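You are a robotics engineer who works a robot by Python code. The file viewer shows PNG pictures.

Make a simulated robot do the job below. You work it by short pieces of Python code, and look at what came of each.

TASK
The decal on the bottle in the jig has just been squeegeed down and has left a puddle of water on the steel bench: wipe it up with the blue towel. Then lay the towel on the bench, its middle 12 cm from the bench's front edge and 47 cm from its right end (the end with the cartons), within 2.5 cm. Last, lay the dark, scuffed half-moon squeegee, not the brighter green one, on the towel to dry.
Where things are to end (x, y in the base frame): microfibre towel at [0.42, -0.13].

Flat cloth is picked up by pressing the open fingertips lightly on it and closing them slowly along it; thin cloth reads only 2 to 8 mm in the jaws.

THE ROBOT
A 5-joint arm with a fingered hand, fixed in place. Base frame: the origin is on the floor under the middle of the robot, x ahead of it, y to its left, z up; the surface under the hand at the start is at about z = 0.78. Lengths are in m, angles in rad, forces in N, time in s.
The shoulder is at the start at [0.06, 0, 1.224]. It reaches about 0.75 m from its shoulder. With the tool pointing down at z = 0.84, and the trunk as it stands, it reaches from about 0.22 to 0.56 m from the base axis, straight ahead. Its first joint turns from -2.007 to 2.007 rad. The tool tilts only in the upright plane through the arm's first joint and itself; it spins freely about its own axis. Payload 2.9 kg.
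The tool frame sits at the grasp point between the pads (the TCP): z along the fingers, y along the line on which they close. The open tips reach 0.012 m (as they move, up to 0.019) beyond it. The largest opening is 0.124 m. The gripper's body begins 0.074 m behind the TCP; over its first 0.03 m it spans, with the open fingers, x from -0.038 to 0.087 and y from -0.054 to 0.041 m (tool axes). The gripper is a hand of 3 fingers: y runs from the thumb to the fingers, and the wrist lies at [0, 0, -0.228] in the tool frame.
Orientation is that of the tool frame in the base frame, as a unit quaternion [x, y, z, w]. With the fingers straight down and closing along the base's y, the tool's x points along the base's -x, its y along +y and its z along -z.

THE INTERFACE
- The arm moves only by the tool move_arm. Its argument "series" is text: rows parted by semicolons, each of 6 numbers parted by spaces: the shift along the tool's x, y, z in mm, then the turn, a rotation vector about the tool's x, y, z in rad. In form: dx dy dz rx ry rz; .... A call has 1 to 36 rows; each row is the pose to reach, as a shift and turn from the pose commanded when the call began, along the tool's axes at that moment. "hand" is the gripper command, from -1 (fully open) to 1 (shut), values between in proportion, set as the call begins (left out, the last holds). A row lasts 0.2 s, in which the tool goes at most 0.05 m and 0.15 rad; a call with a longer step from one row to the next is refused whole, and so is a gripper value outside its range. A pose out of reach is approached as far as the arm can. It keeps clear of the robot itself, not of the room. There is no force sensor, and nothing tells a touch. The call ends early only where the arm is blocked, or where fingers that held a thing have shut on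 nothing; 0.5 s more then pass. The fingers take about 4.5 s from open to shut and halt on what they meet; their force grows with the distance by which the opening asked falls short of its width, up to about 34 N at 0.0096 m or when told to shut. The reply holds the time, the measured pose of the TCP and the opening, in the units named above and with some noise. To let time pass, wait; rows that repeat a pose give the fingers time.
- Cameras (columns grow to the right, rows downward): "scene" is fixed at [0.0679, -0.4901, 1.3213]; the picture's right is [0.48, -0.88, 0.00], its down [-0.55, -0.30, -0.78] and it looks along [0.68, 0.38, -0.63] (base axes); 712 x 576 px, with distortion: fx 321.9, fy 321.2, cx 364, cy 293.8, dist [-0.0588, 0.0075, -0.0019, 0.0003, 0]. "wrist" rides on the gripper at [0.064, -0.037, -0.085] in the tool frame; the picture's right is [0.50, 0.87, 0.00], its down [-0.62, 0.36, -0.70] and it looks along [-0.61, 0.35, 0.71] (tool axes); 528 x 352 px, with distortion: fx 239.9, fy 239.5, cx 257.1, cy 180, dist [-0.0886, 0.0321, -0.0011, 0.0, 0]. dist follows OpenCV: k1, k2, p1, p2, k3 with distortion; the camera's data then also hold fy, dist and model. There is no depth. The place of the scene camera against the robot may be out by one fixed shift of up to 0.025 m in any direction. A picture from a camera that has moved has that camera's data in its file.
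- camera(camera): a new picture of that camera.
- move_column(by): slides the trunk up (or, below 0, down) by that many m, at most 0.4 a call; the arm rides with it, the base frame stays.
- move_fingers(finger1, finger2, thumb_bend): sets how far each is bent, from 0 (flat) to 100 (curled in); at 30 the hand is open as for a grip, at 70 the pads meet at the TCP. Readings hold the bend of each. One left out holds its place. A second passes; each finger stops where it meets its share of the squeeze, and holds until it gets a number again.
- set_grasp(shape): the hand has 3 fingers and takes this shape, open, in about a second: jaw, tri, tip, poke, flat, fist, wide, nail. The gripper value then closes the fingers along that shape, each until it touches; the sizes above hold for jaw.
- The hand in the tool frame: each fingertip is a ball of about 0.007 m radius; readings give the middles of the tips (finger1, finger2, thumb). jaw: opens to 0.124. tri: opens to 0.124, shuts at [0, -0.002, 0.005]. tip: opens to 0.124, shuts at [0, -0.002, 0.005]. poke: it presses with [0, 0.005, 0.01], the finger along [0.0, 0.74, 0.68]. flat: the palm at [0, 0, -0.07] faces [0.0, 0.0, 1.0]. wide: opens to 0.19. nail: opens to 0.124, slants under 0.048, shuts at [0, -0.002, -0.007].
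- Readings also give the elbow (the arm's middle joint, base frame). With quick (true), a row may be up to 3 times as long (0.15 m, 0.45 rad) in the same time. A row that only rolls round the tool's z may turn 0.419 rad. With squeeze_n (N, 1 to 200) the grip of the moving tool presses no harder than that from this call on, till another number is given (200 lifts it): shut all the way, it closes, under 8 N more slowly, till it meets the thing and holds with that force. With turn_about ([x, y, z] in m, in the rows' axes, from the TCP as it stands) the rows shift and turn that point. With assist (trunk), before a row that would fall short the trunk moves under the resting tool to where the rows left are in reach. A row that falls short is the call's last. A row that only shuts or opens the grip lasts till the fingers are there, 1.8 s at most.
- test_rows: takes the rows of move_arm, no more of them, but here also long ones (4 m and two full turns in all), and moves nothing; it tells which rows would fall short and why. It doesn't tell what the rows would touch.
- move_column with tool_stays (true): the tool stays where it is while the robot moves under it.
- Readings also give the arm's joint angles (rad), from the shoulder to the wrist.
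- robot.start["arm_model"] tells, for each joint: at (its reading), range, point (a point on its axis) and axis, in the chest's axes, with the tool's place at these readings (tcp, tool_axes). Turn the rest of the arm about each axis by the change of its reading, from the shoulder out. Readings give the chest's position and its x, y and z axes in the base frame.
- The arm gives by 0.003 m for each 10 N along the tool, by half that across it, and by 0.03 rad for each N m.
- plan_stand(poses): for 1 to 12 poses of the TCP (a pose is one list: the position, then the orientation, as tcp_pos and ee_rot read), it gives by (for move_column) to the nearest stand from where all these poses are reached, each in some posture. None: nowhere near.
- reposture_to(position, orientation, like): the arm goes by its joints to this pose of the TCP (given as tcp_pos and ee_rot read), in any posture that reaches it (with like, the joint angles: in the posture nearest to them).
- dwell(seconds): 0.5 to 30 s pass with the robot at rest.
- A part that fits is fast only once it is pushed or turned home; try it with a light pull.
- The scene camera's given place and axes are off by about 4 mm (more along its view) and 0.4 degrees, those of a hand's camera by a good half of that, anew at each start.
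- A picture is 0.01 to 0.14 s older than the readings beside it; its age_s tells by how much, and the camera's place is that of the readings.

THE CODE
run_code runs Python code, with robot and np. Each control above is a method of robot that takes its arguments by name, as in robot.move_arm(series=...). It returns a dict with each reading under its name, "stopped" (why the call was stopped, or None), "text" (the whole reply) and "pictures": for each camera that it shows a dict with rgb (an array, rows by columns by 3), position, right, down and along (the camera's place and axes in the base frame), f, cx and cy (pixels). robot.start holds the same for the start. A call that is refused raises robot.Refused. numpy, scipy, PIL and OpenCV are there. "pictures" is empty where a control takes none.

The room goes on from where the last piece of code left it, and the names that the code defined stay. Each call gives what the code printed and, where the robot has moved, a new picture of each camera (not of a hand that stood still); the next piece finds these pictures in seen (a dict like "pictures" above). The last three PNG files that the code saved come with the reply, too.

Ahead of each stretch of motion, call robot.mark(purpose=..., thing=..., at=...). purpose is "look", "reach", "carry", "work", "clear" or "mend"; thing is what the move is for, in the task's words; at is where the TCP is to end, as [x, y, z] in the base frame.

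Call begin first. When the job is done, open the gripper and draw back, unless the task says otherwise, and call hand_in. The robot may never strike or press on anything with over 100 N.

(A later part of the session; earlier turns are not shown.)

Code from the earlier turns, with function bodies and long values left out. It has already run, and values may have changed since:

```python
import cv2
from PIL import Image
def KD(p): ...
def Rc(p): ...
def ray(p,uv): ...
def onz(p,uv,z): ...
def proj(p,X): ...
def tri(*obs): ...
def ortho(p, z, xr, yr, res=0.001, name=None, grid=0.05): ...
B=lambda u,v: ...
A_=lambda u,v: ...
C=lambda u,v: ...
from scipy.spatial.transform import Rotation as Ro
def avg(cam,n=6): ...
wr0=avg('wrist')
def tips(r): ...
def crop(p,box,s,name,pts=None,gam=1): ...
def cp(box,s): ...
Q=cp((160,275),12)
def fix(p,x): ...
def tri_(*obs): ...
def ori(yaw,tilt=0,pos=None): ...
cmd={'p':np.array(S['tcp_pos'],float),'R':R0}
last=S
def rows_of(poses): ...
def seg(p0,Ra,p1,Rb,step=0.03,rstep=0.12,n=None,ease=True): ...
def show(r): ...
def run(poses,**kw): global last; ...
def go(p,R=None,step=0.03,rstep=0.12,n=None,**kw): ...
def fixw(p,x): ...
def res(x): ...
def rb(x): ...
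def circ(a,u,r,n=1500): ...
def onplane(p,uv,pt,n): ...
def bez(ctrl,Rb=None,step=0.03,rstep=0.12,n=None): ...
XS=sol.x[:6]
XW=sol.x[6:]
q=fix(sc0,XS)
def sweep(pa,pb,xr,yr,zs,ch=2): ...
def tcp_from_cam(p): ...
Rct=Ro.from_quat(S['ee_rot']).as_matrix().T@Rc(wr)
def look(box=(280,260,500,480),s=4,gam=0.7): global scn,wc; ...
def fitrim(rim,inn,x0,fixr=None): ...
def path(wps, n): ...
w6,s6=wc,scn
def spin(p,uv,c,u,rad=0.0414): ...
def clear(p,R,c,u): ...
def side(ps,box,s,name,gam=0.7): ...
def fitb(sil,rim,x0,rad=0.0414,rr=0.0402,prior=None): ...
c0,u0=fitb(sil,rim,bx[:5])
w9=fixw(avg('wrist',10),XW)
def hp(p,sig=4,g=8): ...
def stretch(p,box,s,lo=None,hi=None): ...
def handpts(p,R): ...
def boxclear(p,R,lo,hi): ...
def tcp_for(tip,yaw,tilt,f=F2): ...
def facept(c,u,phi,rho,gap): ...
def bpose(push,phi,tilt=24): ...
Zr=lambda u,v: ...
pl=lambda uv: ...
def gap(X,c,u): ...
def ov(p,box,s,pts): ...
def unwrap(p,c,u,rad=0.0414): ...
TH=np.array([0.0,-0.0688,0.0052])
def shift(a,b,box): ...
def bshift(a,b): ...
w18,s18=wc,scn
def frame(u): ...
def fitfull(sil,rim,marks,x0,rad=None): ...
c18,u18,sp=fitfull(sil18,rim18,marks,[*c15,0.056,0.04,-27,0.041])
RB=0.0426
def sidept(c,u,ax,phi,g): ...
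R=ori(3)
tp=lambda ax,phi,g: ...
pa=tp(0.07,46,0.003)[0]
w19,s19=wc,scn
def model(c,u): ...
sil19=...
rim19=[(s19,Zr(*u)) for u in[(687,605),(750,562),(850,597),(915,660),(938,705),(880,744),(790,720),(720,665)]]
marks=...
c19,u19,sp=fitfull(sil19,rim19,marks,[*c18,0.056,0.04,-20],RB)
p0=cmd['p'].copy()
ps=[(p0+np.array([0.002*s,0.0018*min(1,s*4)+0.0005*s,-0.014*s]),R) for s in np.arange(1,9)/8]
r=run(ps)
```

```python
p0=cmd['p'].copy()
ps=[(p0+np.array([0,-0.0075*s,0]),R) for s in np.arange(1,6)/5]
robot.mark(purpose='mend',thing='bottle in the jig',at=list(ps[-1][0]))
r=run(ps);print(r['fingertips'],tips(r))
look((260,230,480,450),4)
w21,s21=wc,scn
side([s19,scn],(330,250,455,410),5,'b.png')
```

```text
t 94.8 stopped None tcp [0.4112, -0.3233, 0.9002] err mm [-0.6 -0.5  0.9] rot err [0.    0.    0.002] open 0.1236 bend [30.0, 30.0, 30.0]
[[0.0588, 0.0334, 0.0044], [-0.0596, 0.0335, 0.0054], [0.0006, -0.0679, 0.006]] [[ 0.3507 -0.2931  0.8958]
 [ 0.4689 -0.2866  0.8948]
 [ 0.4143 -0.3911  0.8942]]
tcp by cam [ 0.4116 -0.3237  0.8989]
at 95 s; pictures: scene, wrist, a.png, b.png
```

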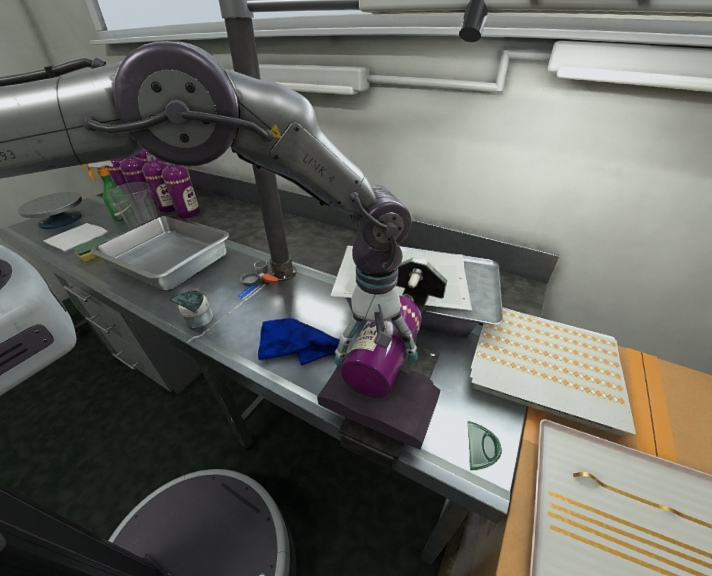

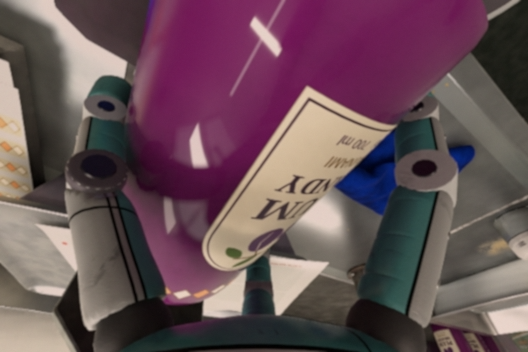

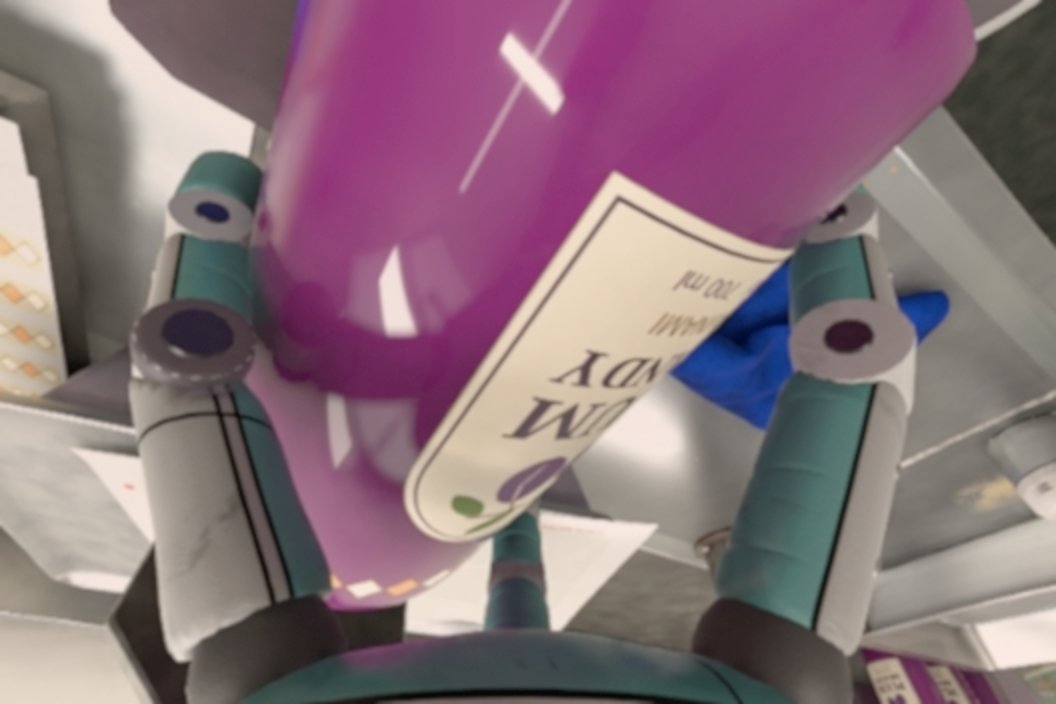

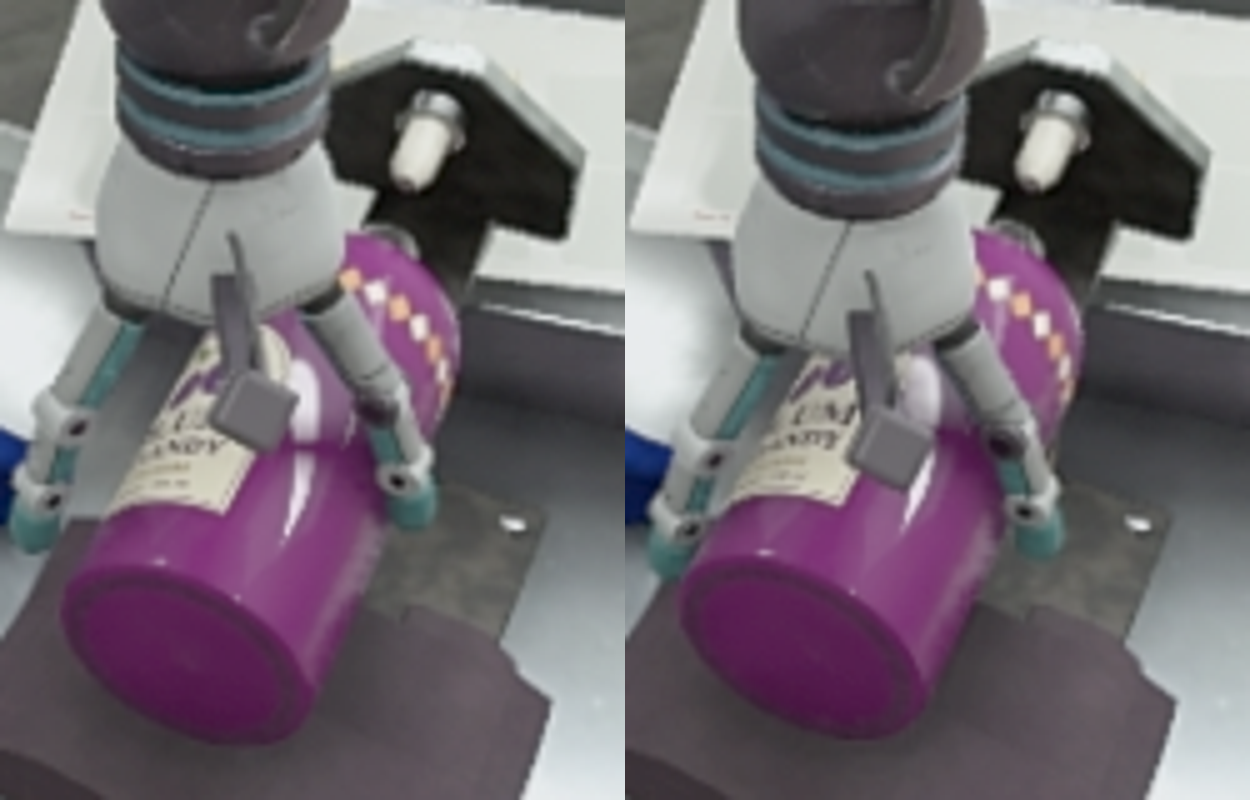

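```python
w0=fixw(wr0,XW)
a=ov(w9,(390,195,490,345),6,[]);b=ov(w6,(105,50,205,200),6,[])
Image.fromarray(np.hstack([a,b])).save('a.png')
ims=[ortho(p,0.839,(0.32,0.42),(0.07,0.18),0.00025,None,0.01) for p in(w0,q,w18)]
Image.fromarray((255*(np.hstack(ims)/255)**0.7).astype('u1')).save('b.png')
Image.fromarray(np.hstack([ov(w18,(450,160,528,240),8,[]),ov(w0,(215,0,295,80),8,[])])).save('c.png')
```

```text
at 95 s; pictures: a.png, b.png, c.png
```

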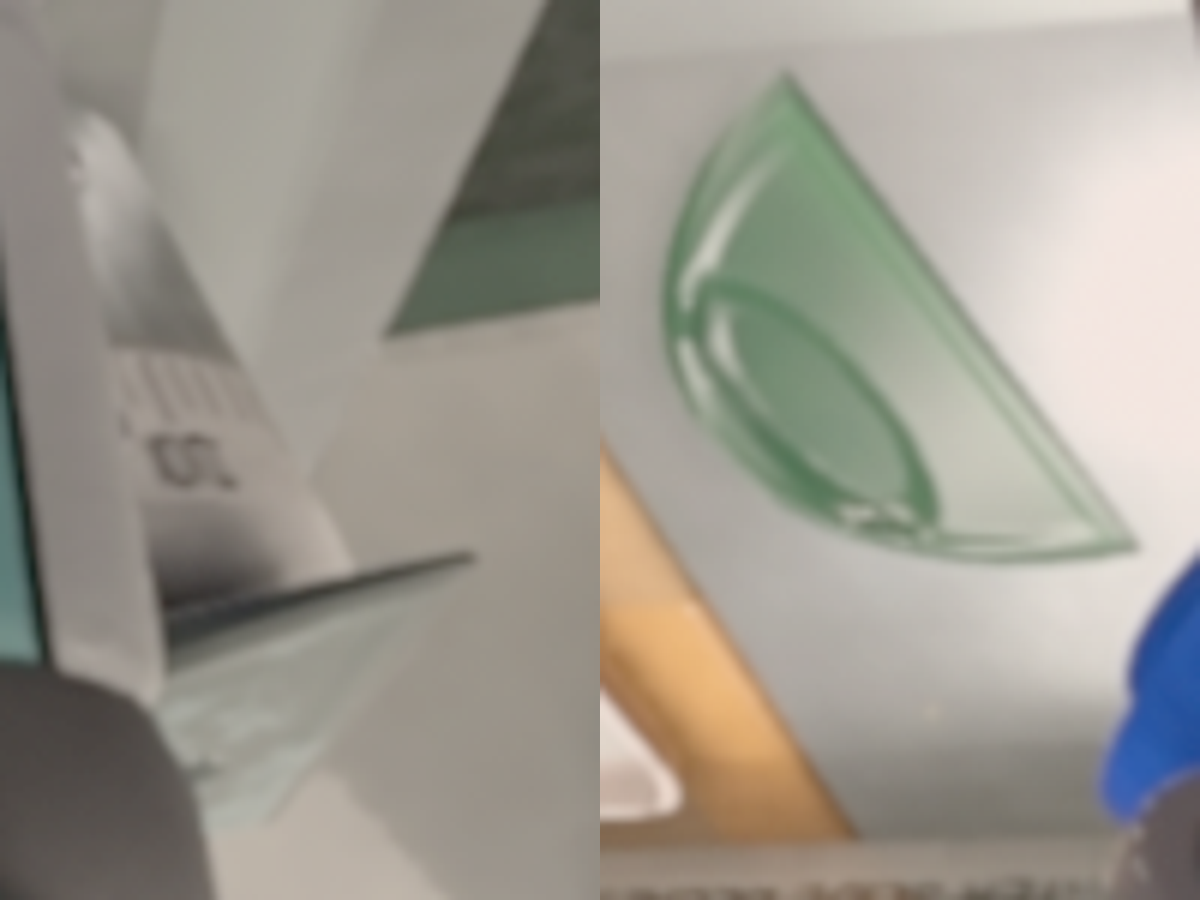

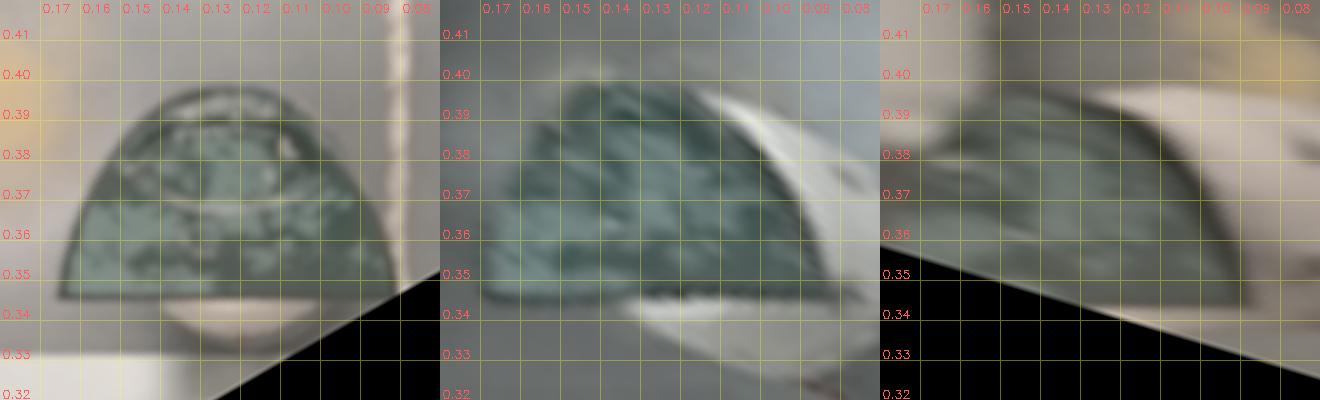

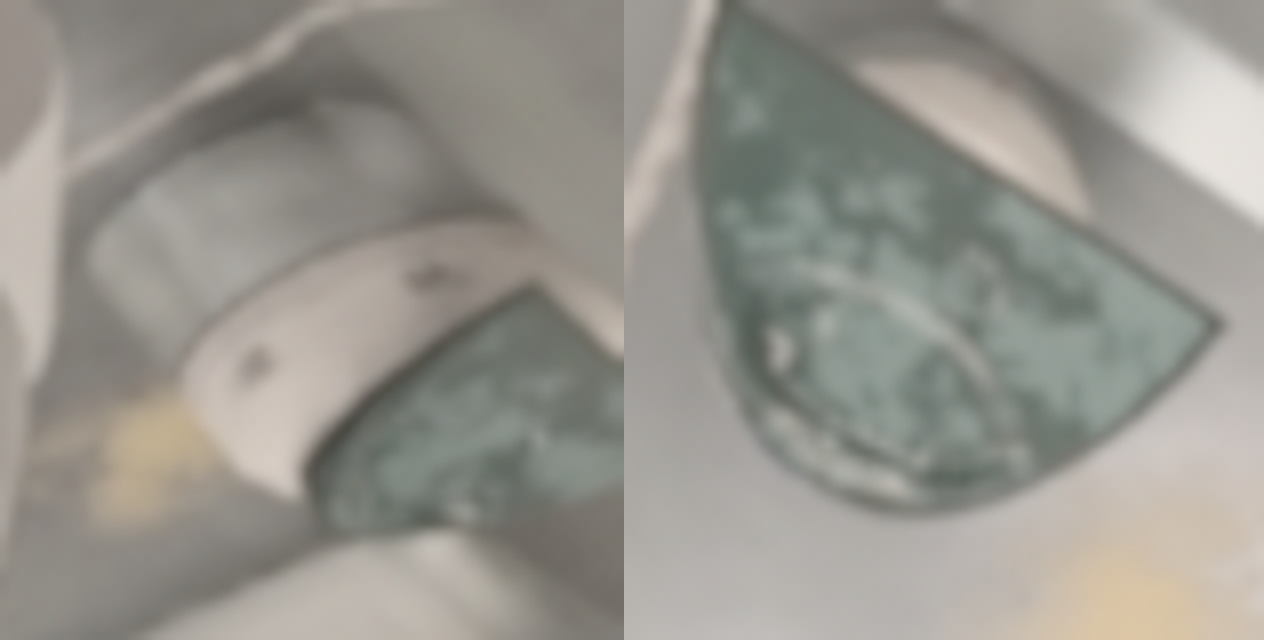

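```python
s22=fix(avg('scene',16),XS)
ims=[ortho(p,0.78,(0.30,0.56),(-0.16,0.10),0.0004,None,0.02) for p in(hp(q,2,12),hp(s22,2,12))]
Image.fromarray(np.hstack(ims)).save('a.png')
def towel_mid(p,z):
    im=ortho(p,z,(0.30,0.56),(-0.26,0.02),0.001,None,0).astype(int)
    m=(im[...,2]>im[...,0]*2.2+10)&(im[...,2]>im[...,1]*1.5)
    i,j=np.nonzero(m);x=0.56-i*0.001;y=0.02-j*0.001
    return 'mid',round(x.mean(),4),round(y.mean(),4),'x',x.min().round(3),x.max().round(3),'y',y.min().round(3),y.max().round(3)
for z in(0.788,0.795,0.802): print(z,towel_mid(s18,z))
V18=cp((230,230),4)
print('right end',tri((s18,V18(459,445)),(w18,C(580,268))),'flap',tri((s18,V18(286,541)),(w18,C(729,195))),'back',tri((s18,V18(243,352)),(w18,C(720,361))))
ims=[ortho(p,0.795,(0.30,0.56),(-0.26,0.0),0.0004,None,0.02) for p in(w18,s18)]
Image.fromarray((255*(np.hstack(ims)/255)**0.55).astype('u1')).save('b.png')
```

```text
0.788 ('mid', np.float64(0.4244), np.float64(-0.1248), 'x', np.float64(0.346), np.float64(0.475), 'y', np.float64(-0.228), np.float64(-0.027))
0.795 ('mid', np.float64(0.4198), np.float64(-0.1297), 'x', np.float64(0.342), np.float64(0.469), 'y', np.float64(-0.231), np.float64(-0.033))
0.802 ('mid', np.float64(0.4151), np.float64(-0.1346), 'x', np.float64(0.339), np.float64(0.464), 'y', np.float64(-0.235), np.float64(-0.039))
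right end (array([ 0.4522, -0.2348,  0.8172]), [0.001, 0.001]) flap (array([ 0.3777, -0.1774,  0.7861]), [0.0008, 0.0008]) back (array([ 0.4732, -0.0735,  0.7885]), [0.0007, 0.0007])
at 95 s; pictures: a.png, b.png
```

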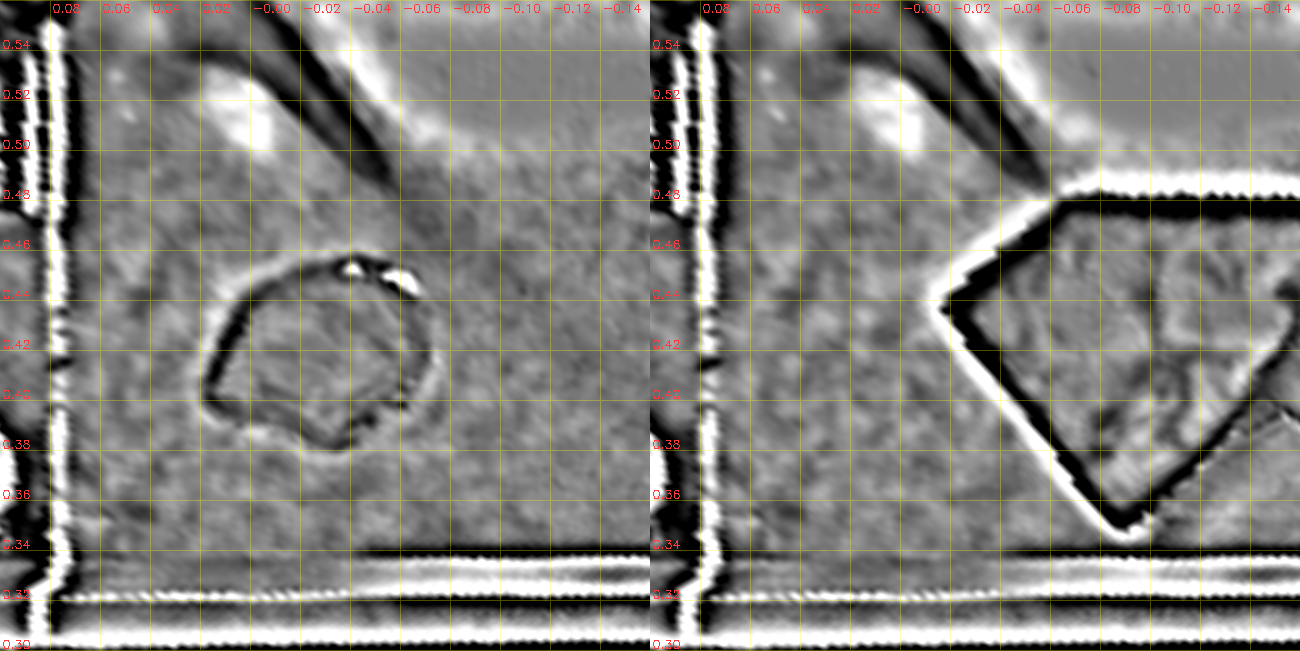

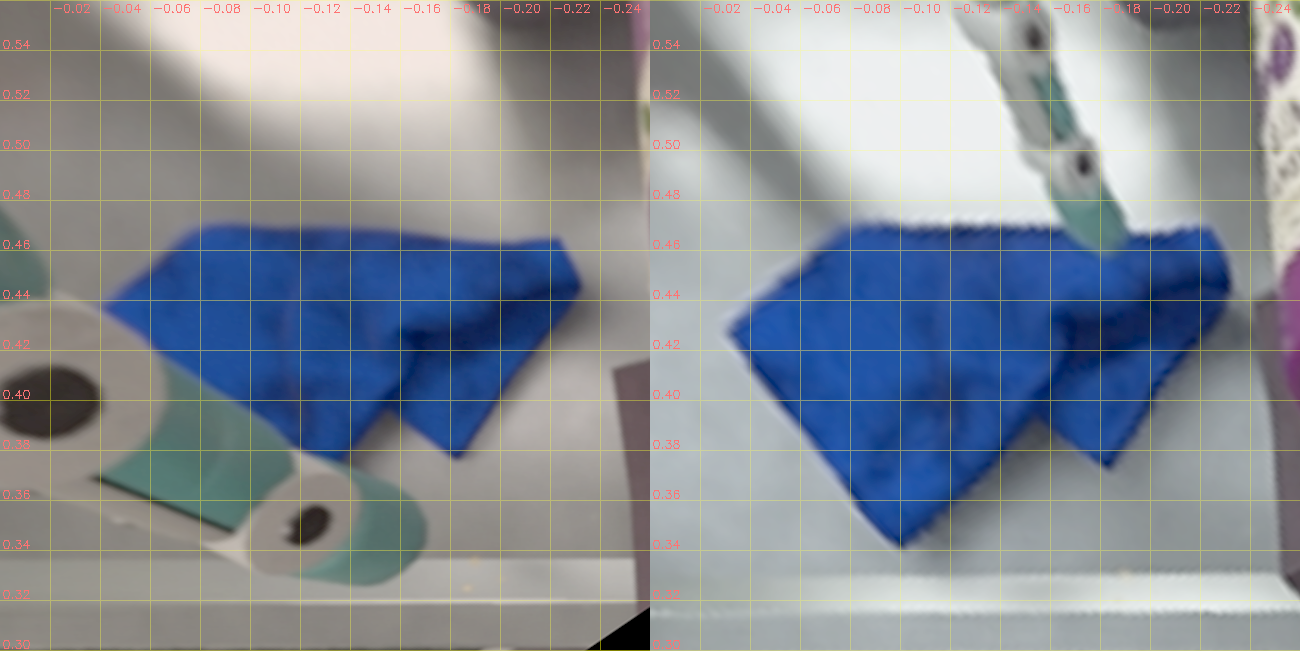

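```python
p0=cmd['p'].copy()
ps=[(p0+np.array([0,dy,dz]),R) for dy,dz in [(0,0.003),(-0.0003,0.007),(-0.0005,0.012),(-0.0005,0.019),(0,0.028),(0,0.04),(0.002,0.053),(0.006,0.064)]]
robot.mark(purpose='clear',thing='bottle in the jig',at=list(ps[-1][0]))
r=run(ps)
look((260,230,480,450),4)
w23,s23=wc,scn
side([s21,scn],(330,250,455,410),5,'b.png')
```

```text
t 96.9 stopped None tcp [0.4117, -0.3192, 0.9643] err mm [-0.1 -2.4  1. ] rot err [-0.     0.002 -0.   ] open 0.124 bend [30.0, 30.0, 30.0]
tcp by cam [ 0.4122 -0.3198  0.963 ]
at 97 s; pictures: scene, wrist, a.png, b.png
```

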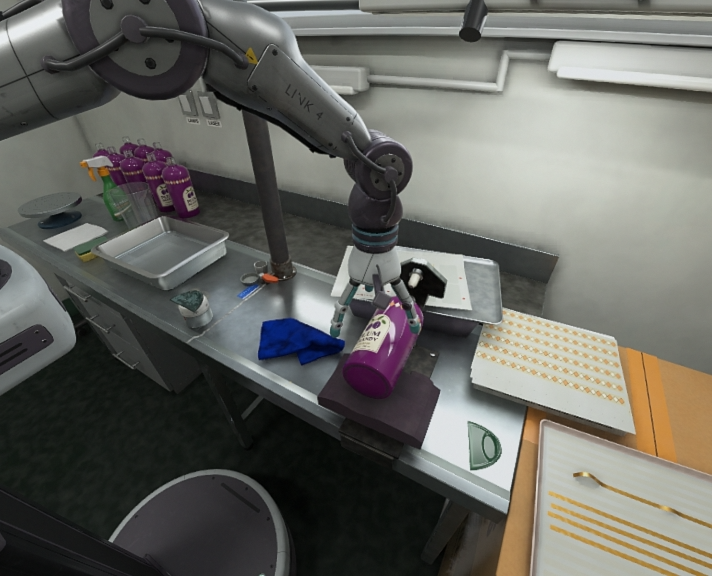

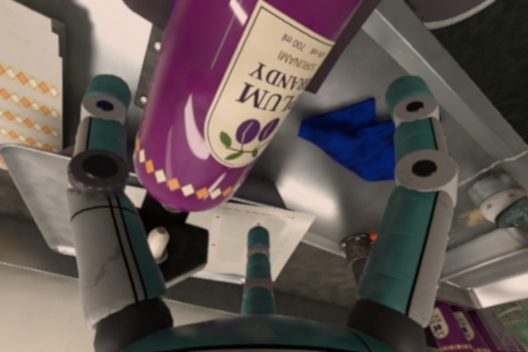

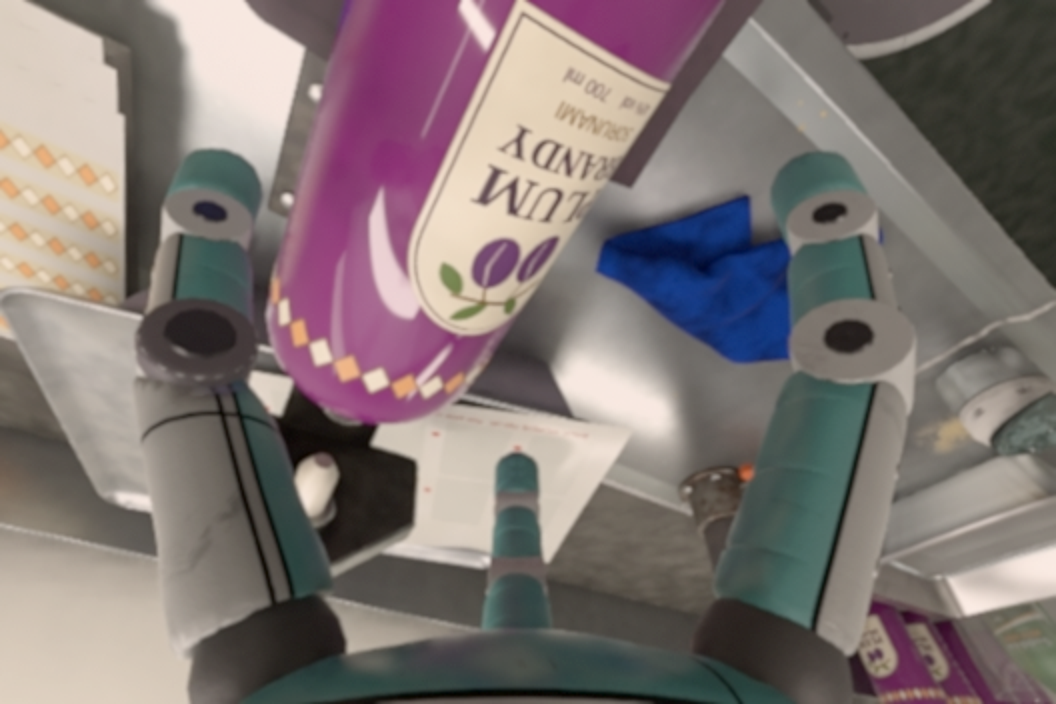

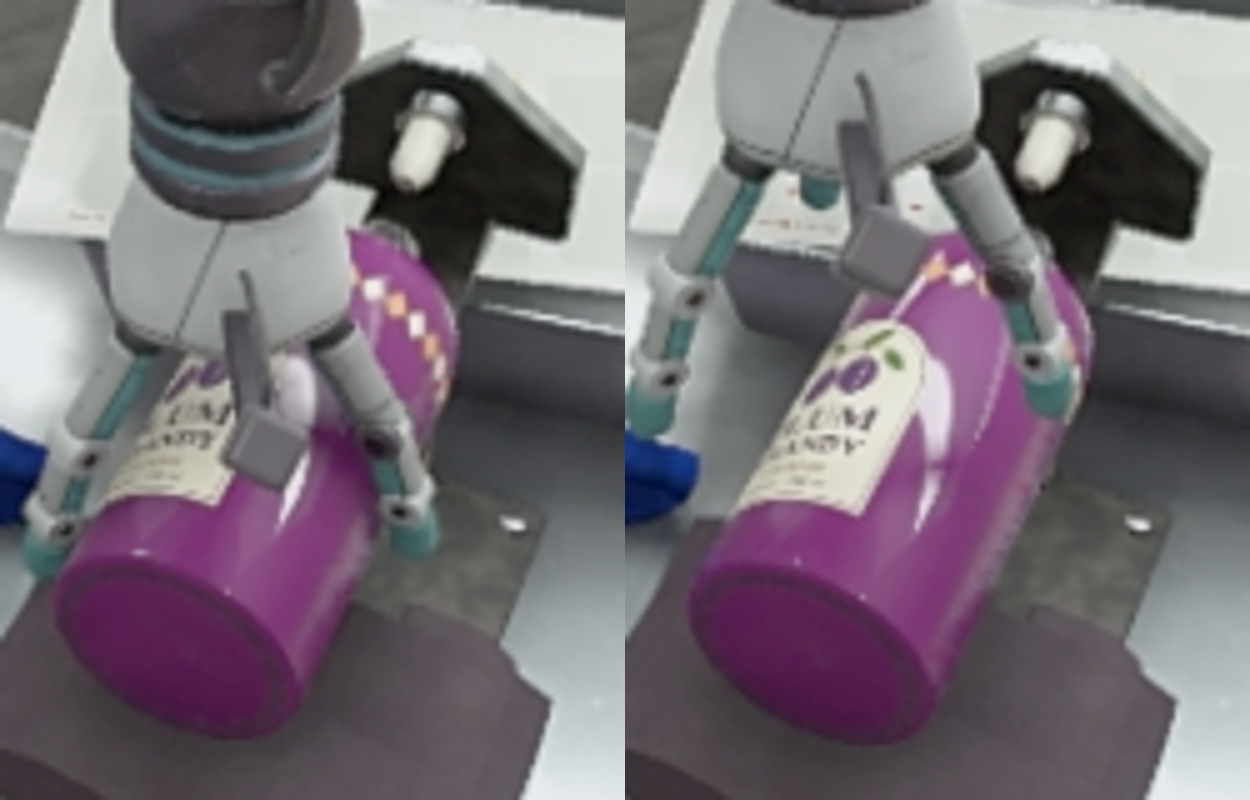

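```python
sil23=[(s23,Zr(*u)) for u in[(703,558),(735,505),(958,680),(1005,580),(1060,455)]]+[(w23,C(*u)) for u in[(345,12),(318,115),(292,215),(712,20),(655,110),(570,235),(510,325)]]
rim23=[(s23,Zr(*u)) for u in[(688,605),(752,561),(852,597),(917,660),(941,705),(882,744),(792,720),(722,665)]]
marks=[(w23,C(496,263),-12.0,0.0815),(s23,Zr(857,373),-12,0.0815),(w23,C(375,380),10.8,0.1355),(w23,C(320,351),38,0.1355),(s23,Zr(963,273),10.8,0.1355)]
c23,u23,sp23=fitfull(sil23,rim23,marks,[*c18,0.056,0.04,-18],RB)
def Rb_(u,sp):
    e1,e2=frame(u);return Ro.from_rotvec(u*np.radians(sp))*Ro.from_matrix(np.stack([u,-e1,e2],1))
tot=np.degrees((Rb_(u23,sp23)*Rb_(u0,0).inv()).magnitude())
print('total turn',tot,'shifts base/mid/mouth',[np.linalg.norm(c23+s*u23-c0-s*u0).round(4) for s in(0,0.09,0.1975)],c23+0.1975*u23)
Ps=[0.36,0.1235,0.885]
ps=path([[*cmd['p'],3,0],[0.408,-0.29,0.99,8,0],[0.395,-0.15,1.0,35,0],[0.375,0.03,0.965,72,0],[0.362,0.112,0.915,88,0],[*Ps,90,0]],20)
print([round(float(clear(p,R,c23,u23)),3) for p,R in ps[:6]]);print(robot.test_rows(series=rows_of(ps))['text'])
if tot<24:
    robot.mark(purpose='reach',thing='dark, scuffed half-moon squeegee',at=[0.36,0.1235,0.843])
    r=run(ps,hand=-0.3);print(r['fingertips'],tips(r),r['joint angles'])
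    look((120,220,260,360),7)
    w24,s24=wc,scn
    ims=[ortho(p,0.839,(0.31,0.43),(0.06,0.19),0.00025,None,0.01) for p in(w0,w24)]
    Image.fromarray((255*(np.hstack(ims)/255)**0.7).astype('u1')).save('c.png')
```

```text
base [ 0.3393 -0.3483  0.8943] axis [0.9962 0.0785 0.0365] spin [-14.2247] rms 1.0
total turn 18.650147706534305 shifts base/mid/mouth [np.float64(0.0184), np.float64(0.0269), np.float64(0.0464)] [ 0.536  -0.3328  0.9015]
[0.032, 0.04, 0.041, 0.046, 0.056, 0.073]
every row is in reach
fingertips at the last pose, as now bent (base frame): [[0.326, 0.064, 0.881], [0.326, 0.183, 0.881], [0.429, 0.123, 0.881]]
t 101.3 stopped None tcp [0.3596, 0.1214, 0.8857] err mm [-0.4 -2.1  0.7] rot err [-0.003  0.006  0.003] open 0.0783 bend [44.0, 44.0, 45.0]
[[0.0393, 0.0231, 0.0047], [-0.0401, 0.0235, 0.0052], [0.0003, -0.047, 0.0051]] [[0.3366 0.082  0.8812]
 [0.336  0.1614 0.8805]
 [0.4066 0.1212 0.8803]] [-0.384, 1.063, 0.0, 2.005, 0.0, 0.075, -2.758]
tcp by cam [0.358  0.1227 0.8841]
at 101 s; pictures: scene, wrist, a.png, b.png, c.png
```

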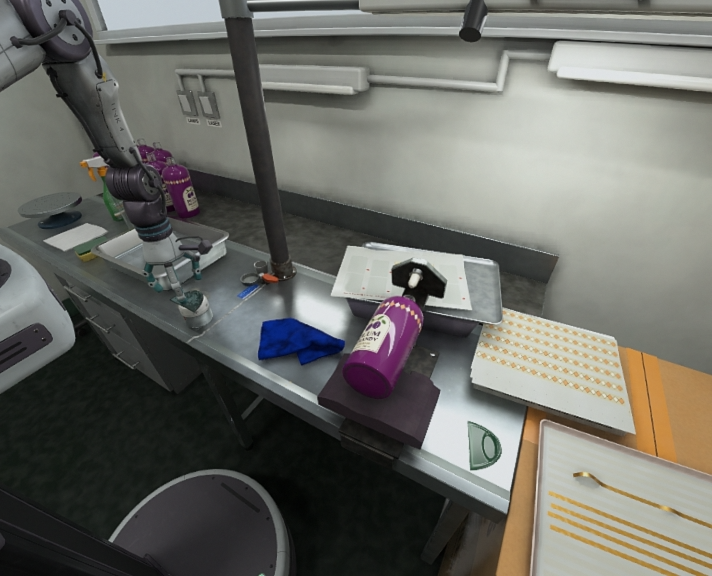

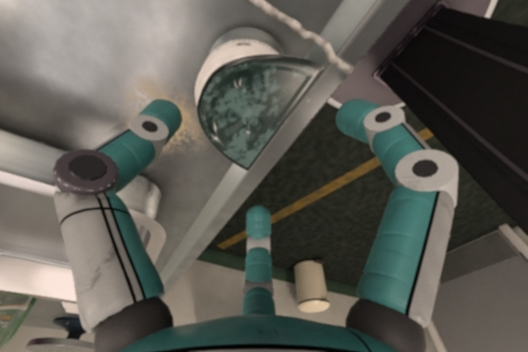

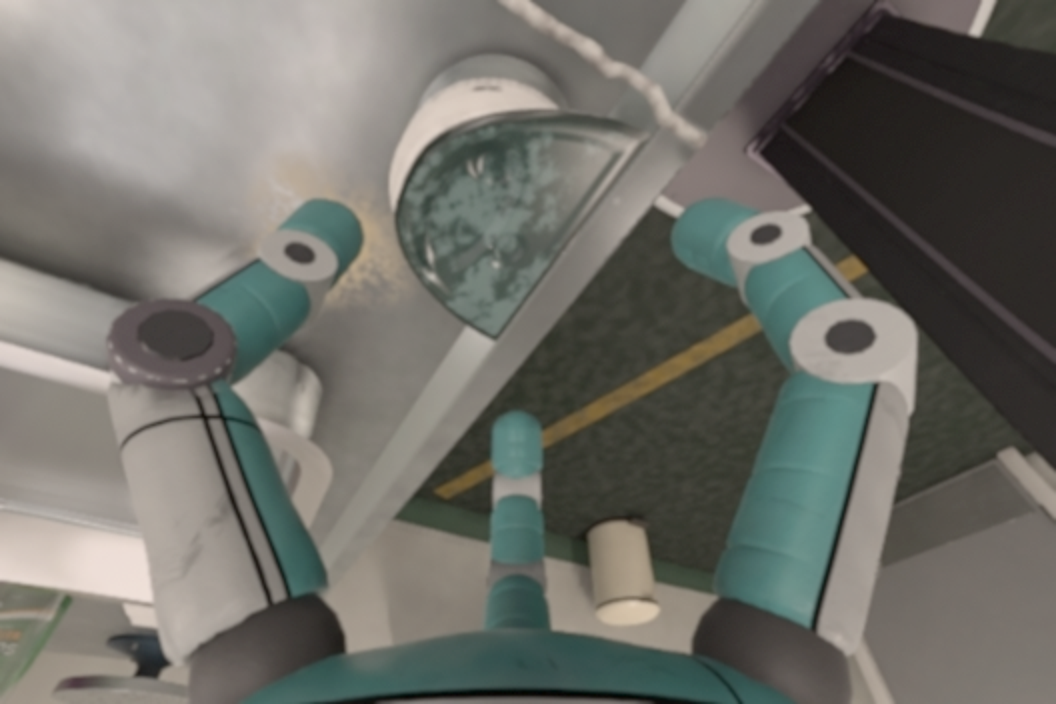

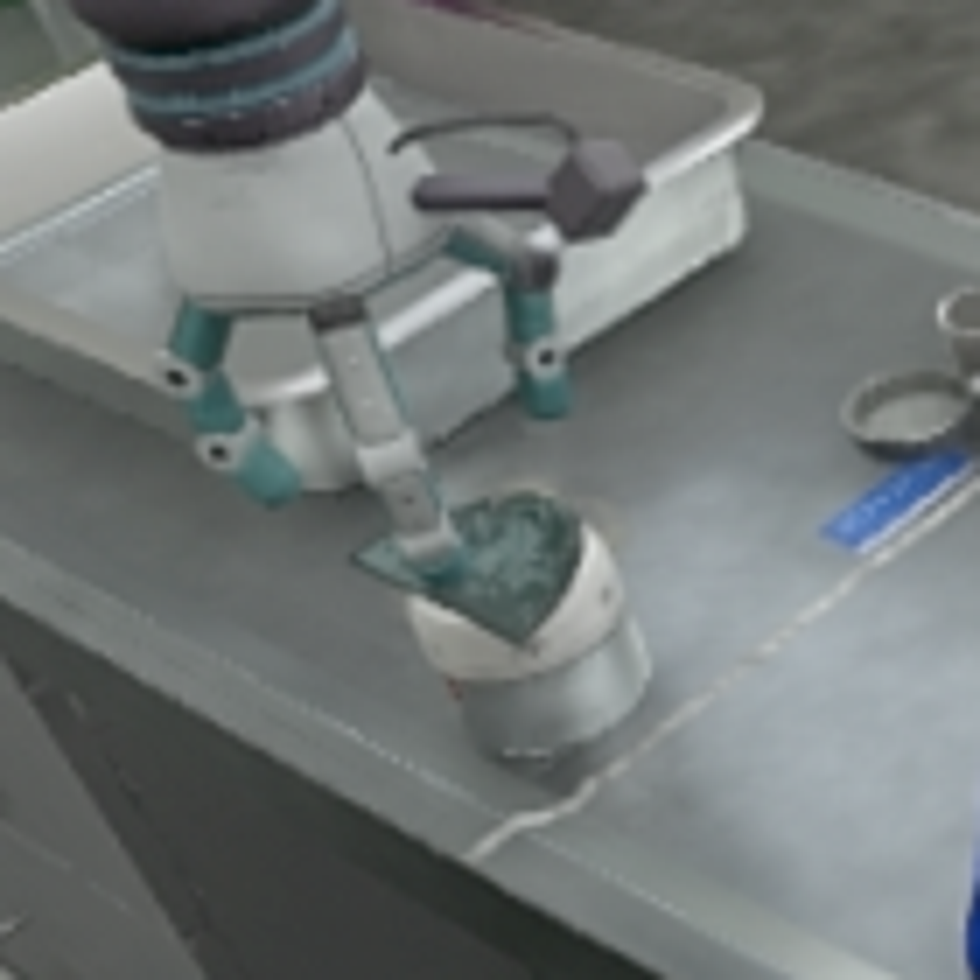

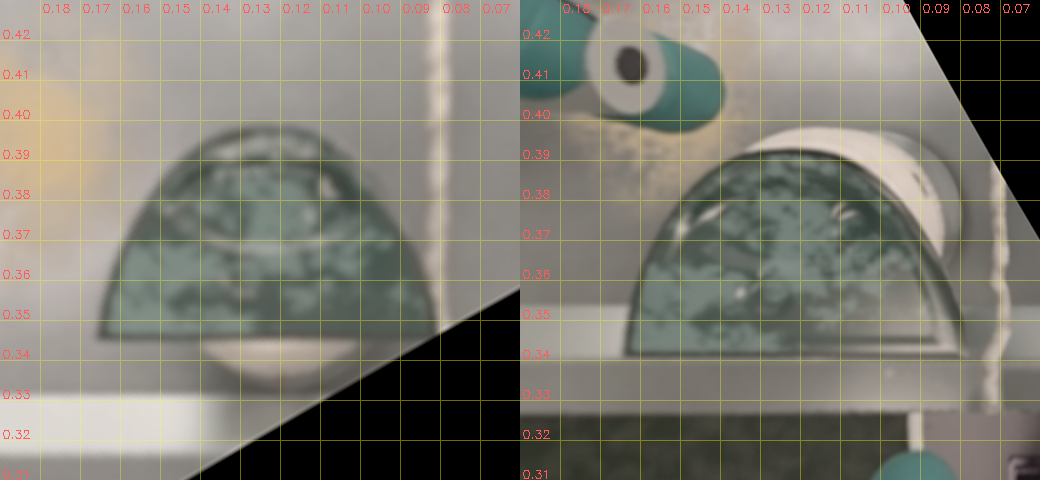

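```python
print('R corner',tri((w24,C(654,129)),(q,Q(418,453))),tri((w24,C(654,129)),(w0,C(456,-2))),tri((w24,C(654,129)),(w9,cp((390,195),6)(476,556))),tri((w24,C(654,129)),(w18,cp((450,160),8)(535,277))))
print('L corner',tri((w24,C(496,340)),(q,Q(120,297))),tri((w24,C(496,340)),(w0,C(580,82))))
raw=avg('wrist',1);tc=tcp_from_cam(raw);Rt=Ro.from_matrix(Rc(raw)@Rct.T)
print(tc,(Rt*ori(90).inv()).as_rotvec())
tp_=tc+Rt.apply(last['fingertips'])
up=np.array([1e-6,0,1.])
tm=np.vstack([circ(np.array([0.366,0.121,z]),up,r_,50) for z,r_ in((0.782,0.03),(0.81,0.03),(0.836,0.024))])
Image.fromarray(ov(w24,(120,10,400,250),4,[(tp_,(255,0,0)),(tm,(0,255,0))])).save('a.png')
Image.fromarray(np.hstack([ov(q,(160,275,230,345),8,[(tm,(0,255,0))]),ov(w9,(320,195,500,335),4,[(tm,(0,255,0))])])).save('b.png')
```

```text
R corner (array([0.3427, 0.0756, 0.8428]), [0.0003, 0.0003]) (array([0.3435, 0.0788, 0.843 ]), [0.0032, 0.0032]) (array([0.3434, 0.076 , 0.8429]), [0.0009, 0.0009]) (array([0.3429, 0.0756, 0.8441]), [0.0001, 0.0001])
L corner (array([0.3427, 0.1604, 0.844 ]), [0.0004, 0.0004]) (array([0.3438, 0.1635, 0.8423]), [0.0025, 0.0025])
[0.358  0.1227 0.8841] [0.0006 0.003  0.0022]
at 101 s; pictures: a.png, b.png
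```

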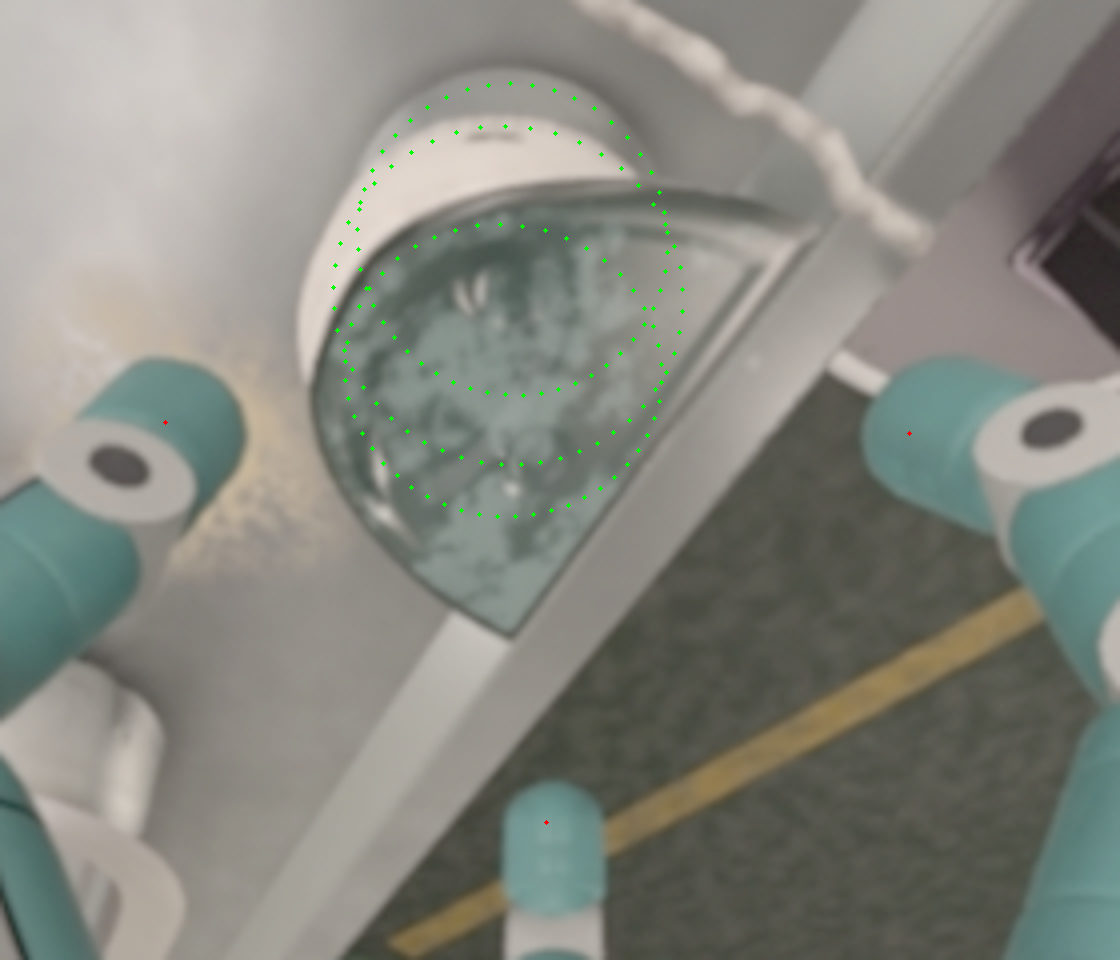

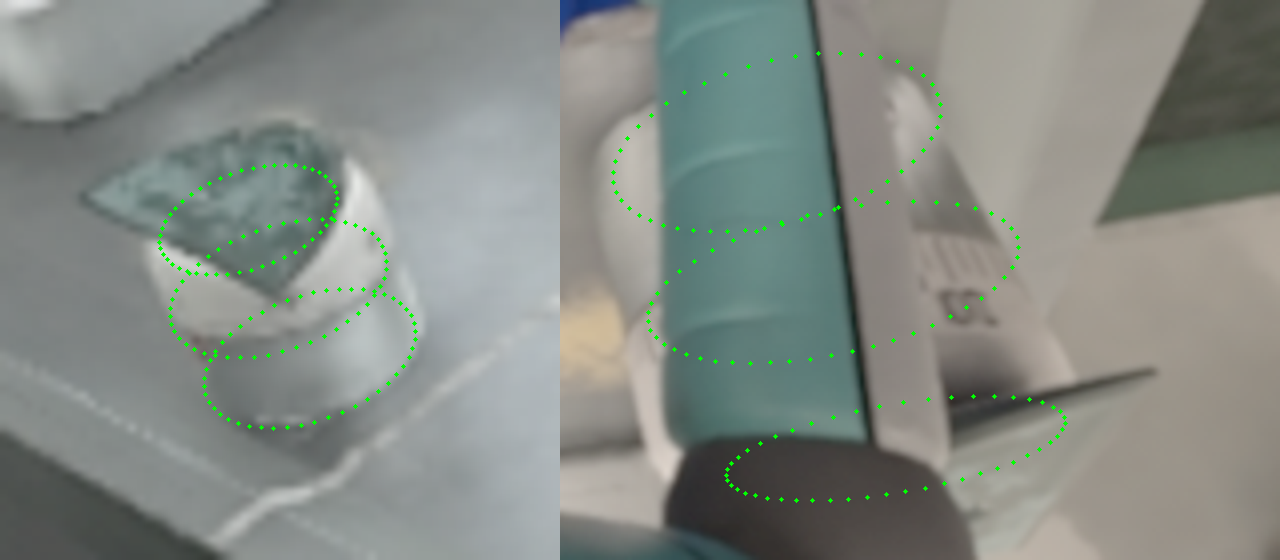

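```python
Y24=cp((120,10),4);Y9=lambda u,v:cp((320,195),4)(u-560,v);Yq=cp((160,275),8)
rays=[(w24,Y24(*u)) for u in[(297,330),(305,270),(335,215),(360,170),(310,385)]]+[(w9,Y9(*u)) for u in[(596,165),(622,335),(640,415),(655,455),(672,482),(935,105),(995,235),(1040,310),(1060,343),(1075,378)]]+[(q,Yq(*u)) for u in[(424,325),(392,235),(375,190),(350,158),(146,255),(160,295),(205,370)]]+[(w0,cp((215,0),8)(u-624,v)) for u,v in[(935,25),(1010,65),(1070,150)]]
img=np.full((700,700,3),255,'u1')
cxy=np.array([0.3685,0.1205])
zz=np.linspace(0.78,0.85,141)
for i,(p,uv) in enumerate(rays):
    o,d=ray(p,uv);X=o+np.outer((zz-o[2])/d[2],d);rr=np.linalg.norm(X[:,:2]-cxy,axis=1)
    col=(255,0,0) if p is w24 else ((0,160,0) if i<10 else (0,200,200)) if p is w9 else (0,0,255) if p is q else (200,0,200)
    cv2.polylines(img,[np.stack([rr*10000,(0.85-zz)*10000],1).astype('i4')],False,col,1)
for v in np.arange(0,0.07,0.005):
    cv2.line(img,(int(v*1e4),0),(int(v*1e4),700),(220,220,220),1);cv2.line(img,(0,int(v*1e4)),(700,int(v*1e4)),(220,220,220),1)
    cv2.putText(img,'%.0f'%(v*1000),(int(v*1e4),695),0,0.4,(0,0,0),1);cv2.putText(img,'%.3f'%(0.85-v),(0,int(v*1e4)),0,0.4,(0,0,0),1)
Image.fromarray(img).save('a.png')
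ims=[ortho(w24,z,(0.31,0.43),(0.06,0.19),0.00025,None,0.01) for z in(0.843,0.846)]
Image.fromarray((255*(np.hstack(ims)/255)**0.7).astype('u1')).save('b.png')
```

```text
at 101 s; pictures: a.png, b.png
```

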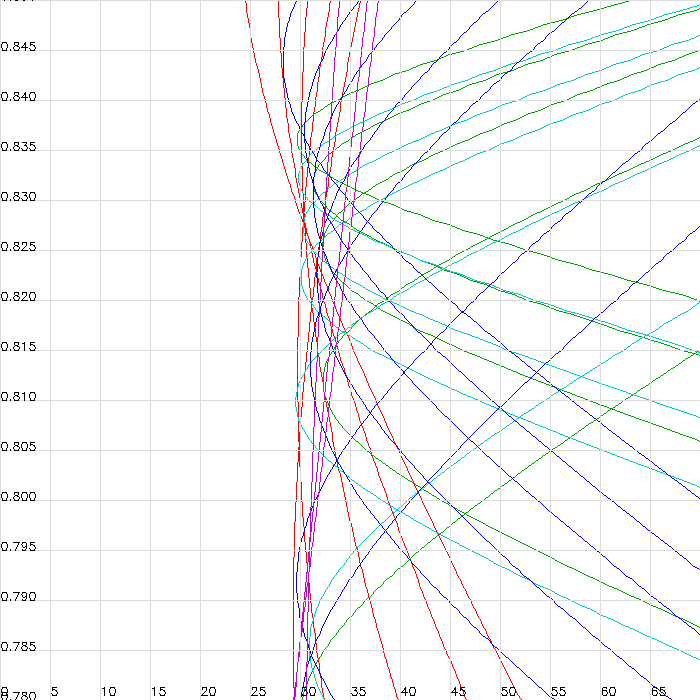

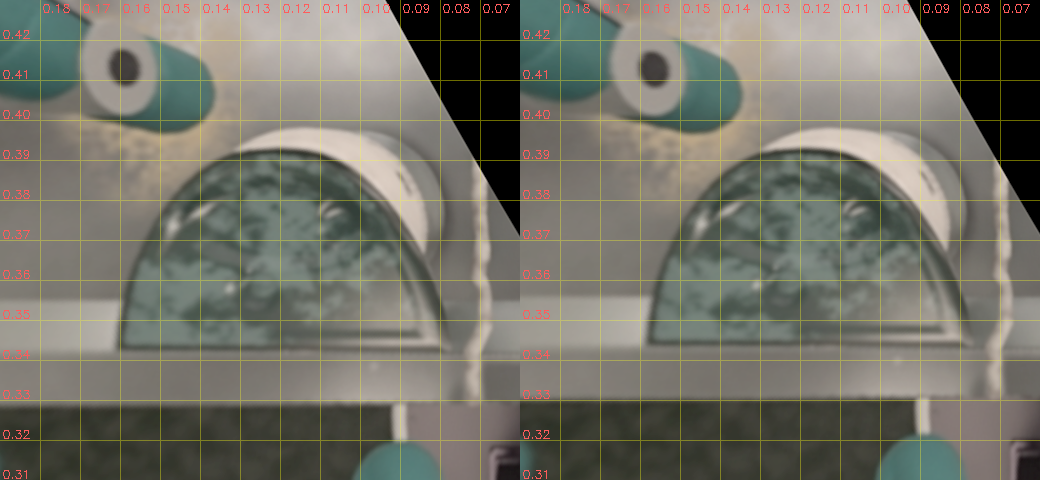

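```python
Pg=np.array([0.3586,0.1195,0.8495])
ps=path([[*cmd['p'],90,0],[0.3586,0.1195,0.868,90,3],[*Pg,90,3]],7)
robot.mark(purpose='reach',thing='dark, scuffed half-moon squeegee',at=list(Pg))
r=run(ps,hand=-0.42,squeeze_n=5);print(r['fingertips'],tips(r))
look((140,245,250,355),9)
w25,s25=wc,scn
ims=[ortho(p,0.843,(0.31,0.43),(0.06,0.19),0.00025,None,0.01) for p in(w24,w25)]
Image.fromarray((255*(np.hstack(ims)/255)**0.7).astype('u1')).save('c.png')
```

```text
t 103.8 stopped None tcp [0.3588, 0.1183, 0.8506] err mm [ 0.2 -1.2  1.1] rot err [-0.003  0.     0.001] open 0.0846 bend [42.0, 42.0, 44.0]
[[0.0443, 0.0252, 0.0054], [-0.0438, 0.0254, 0.0054], [0.0001, -0.0502, 0.0054]] [[0.334  0.0741 0.8432]
 [0.3336 0.1622 0.8447]
 [0.4092 0.1183 0.8476]]
tcp by cam [0.3586 0.1187 0.8494]
at 104 s; pictures: scene, wrist, a.png, b.png, c.png
```

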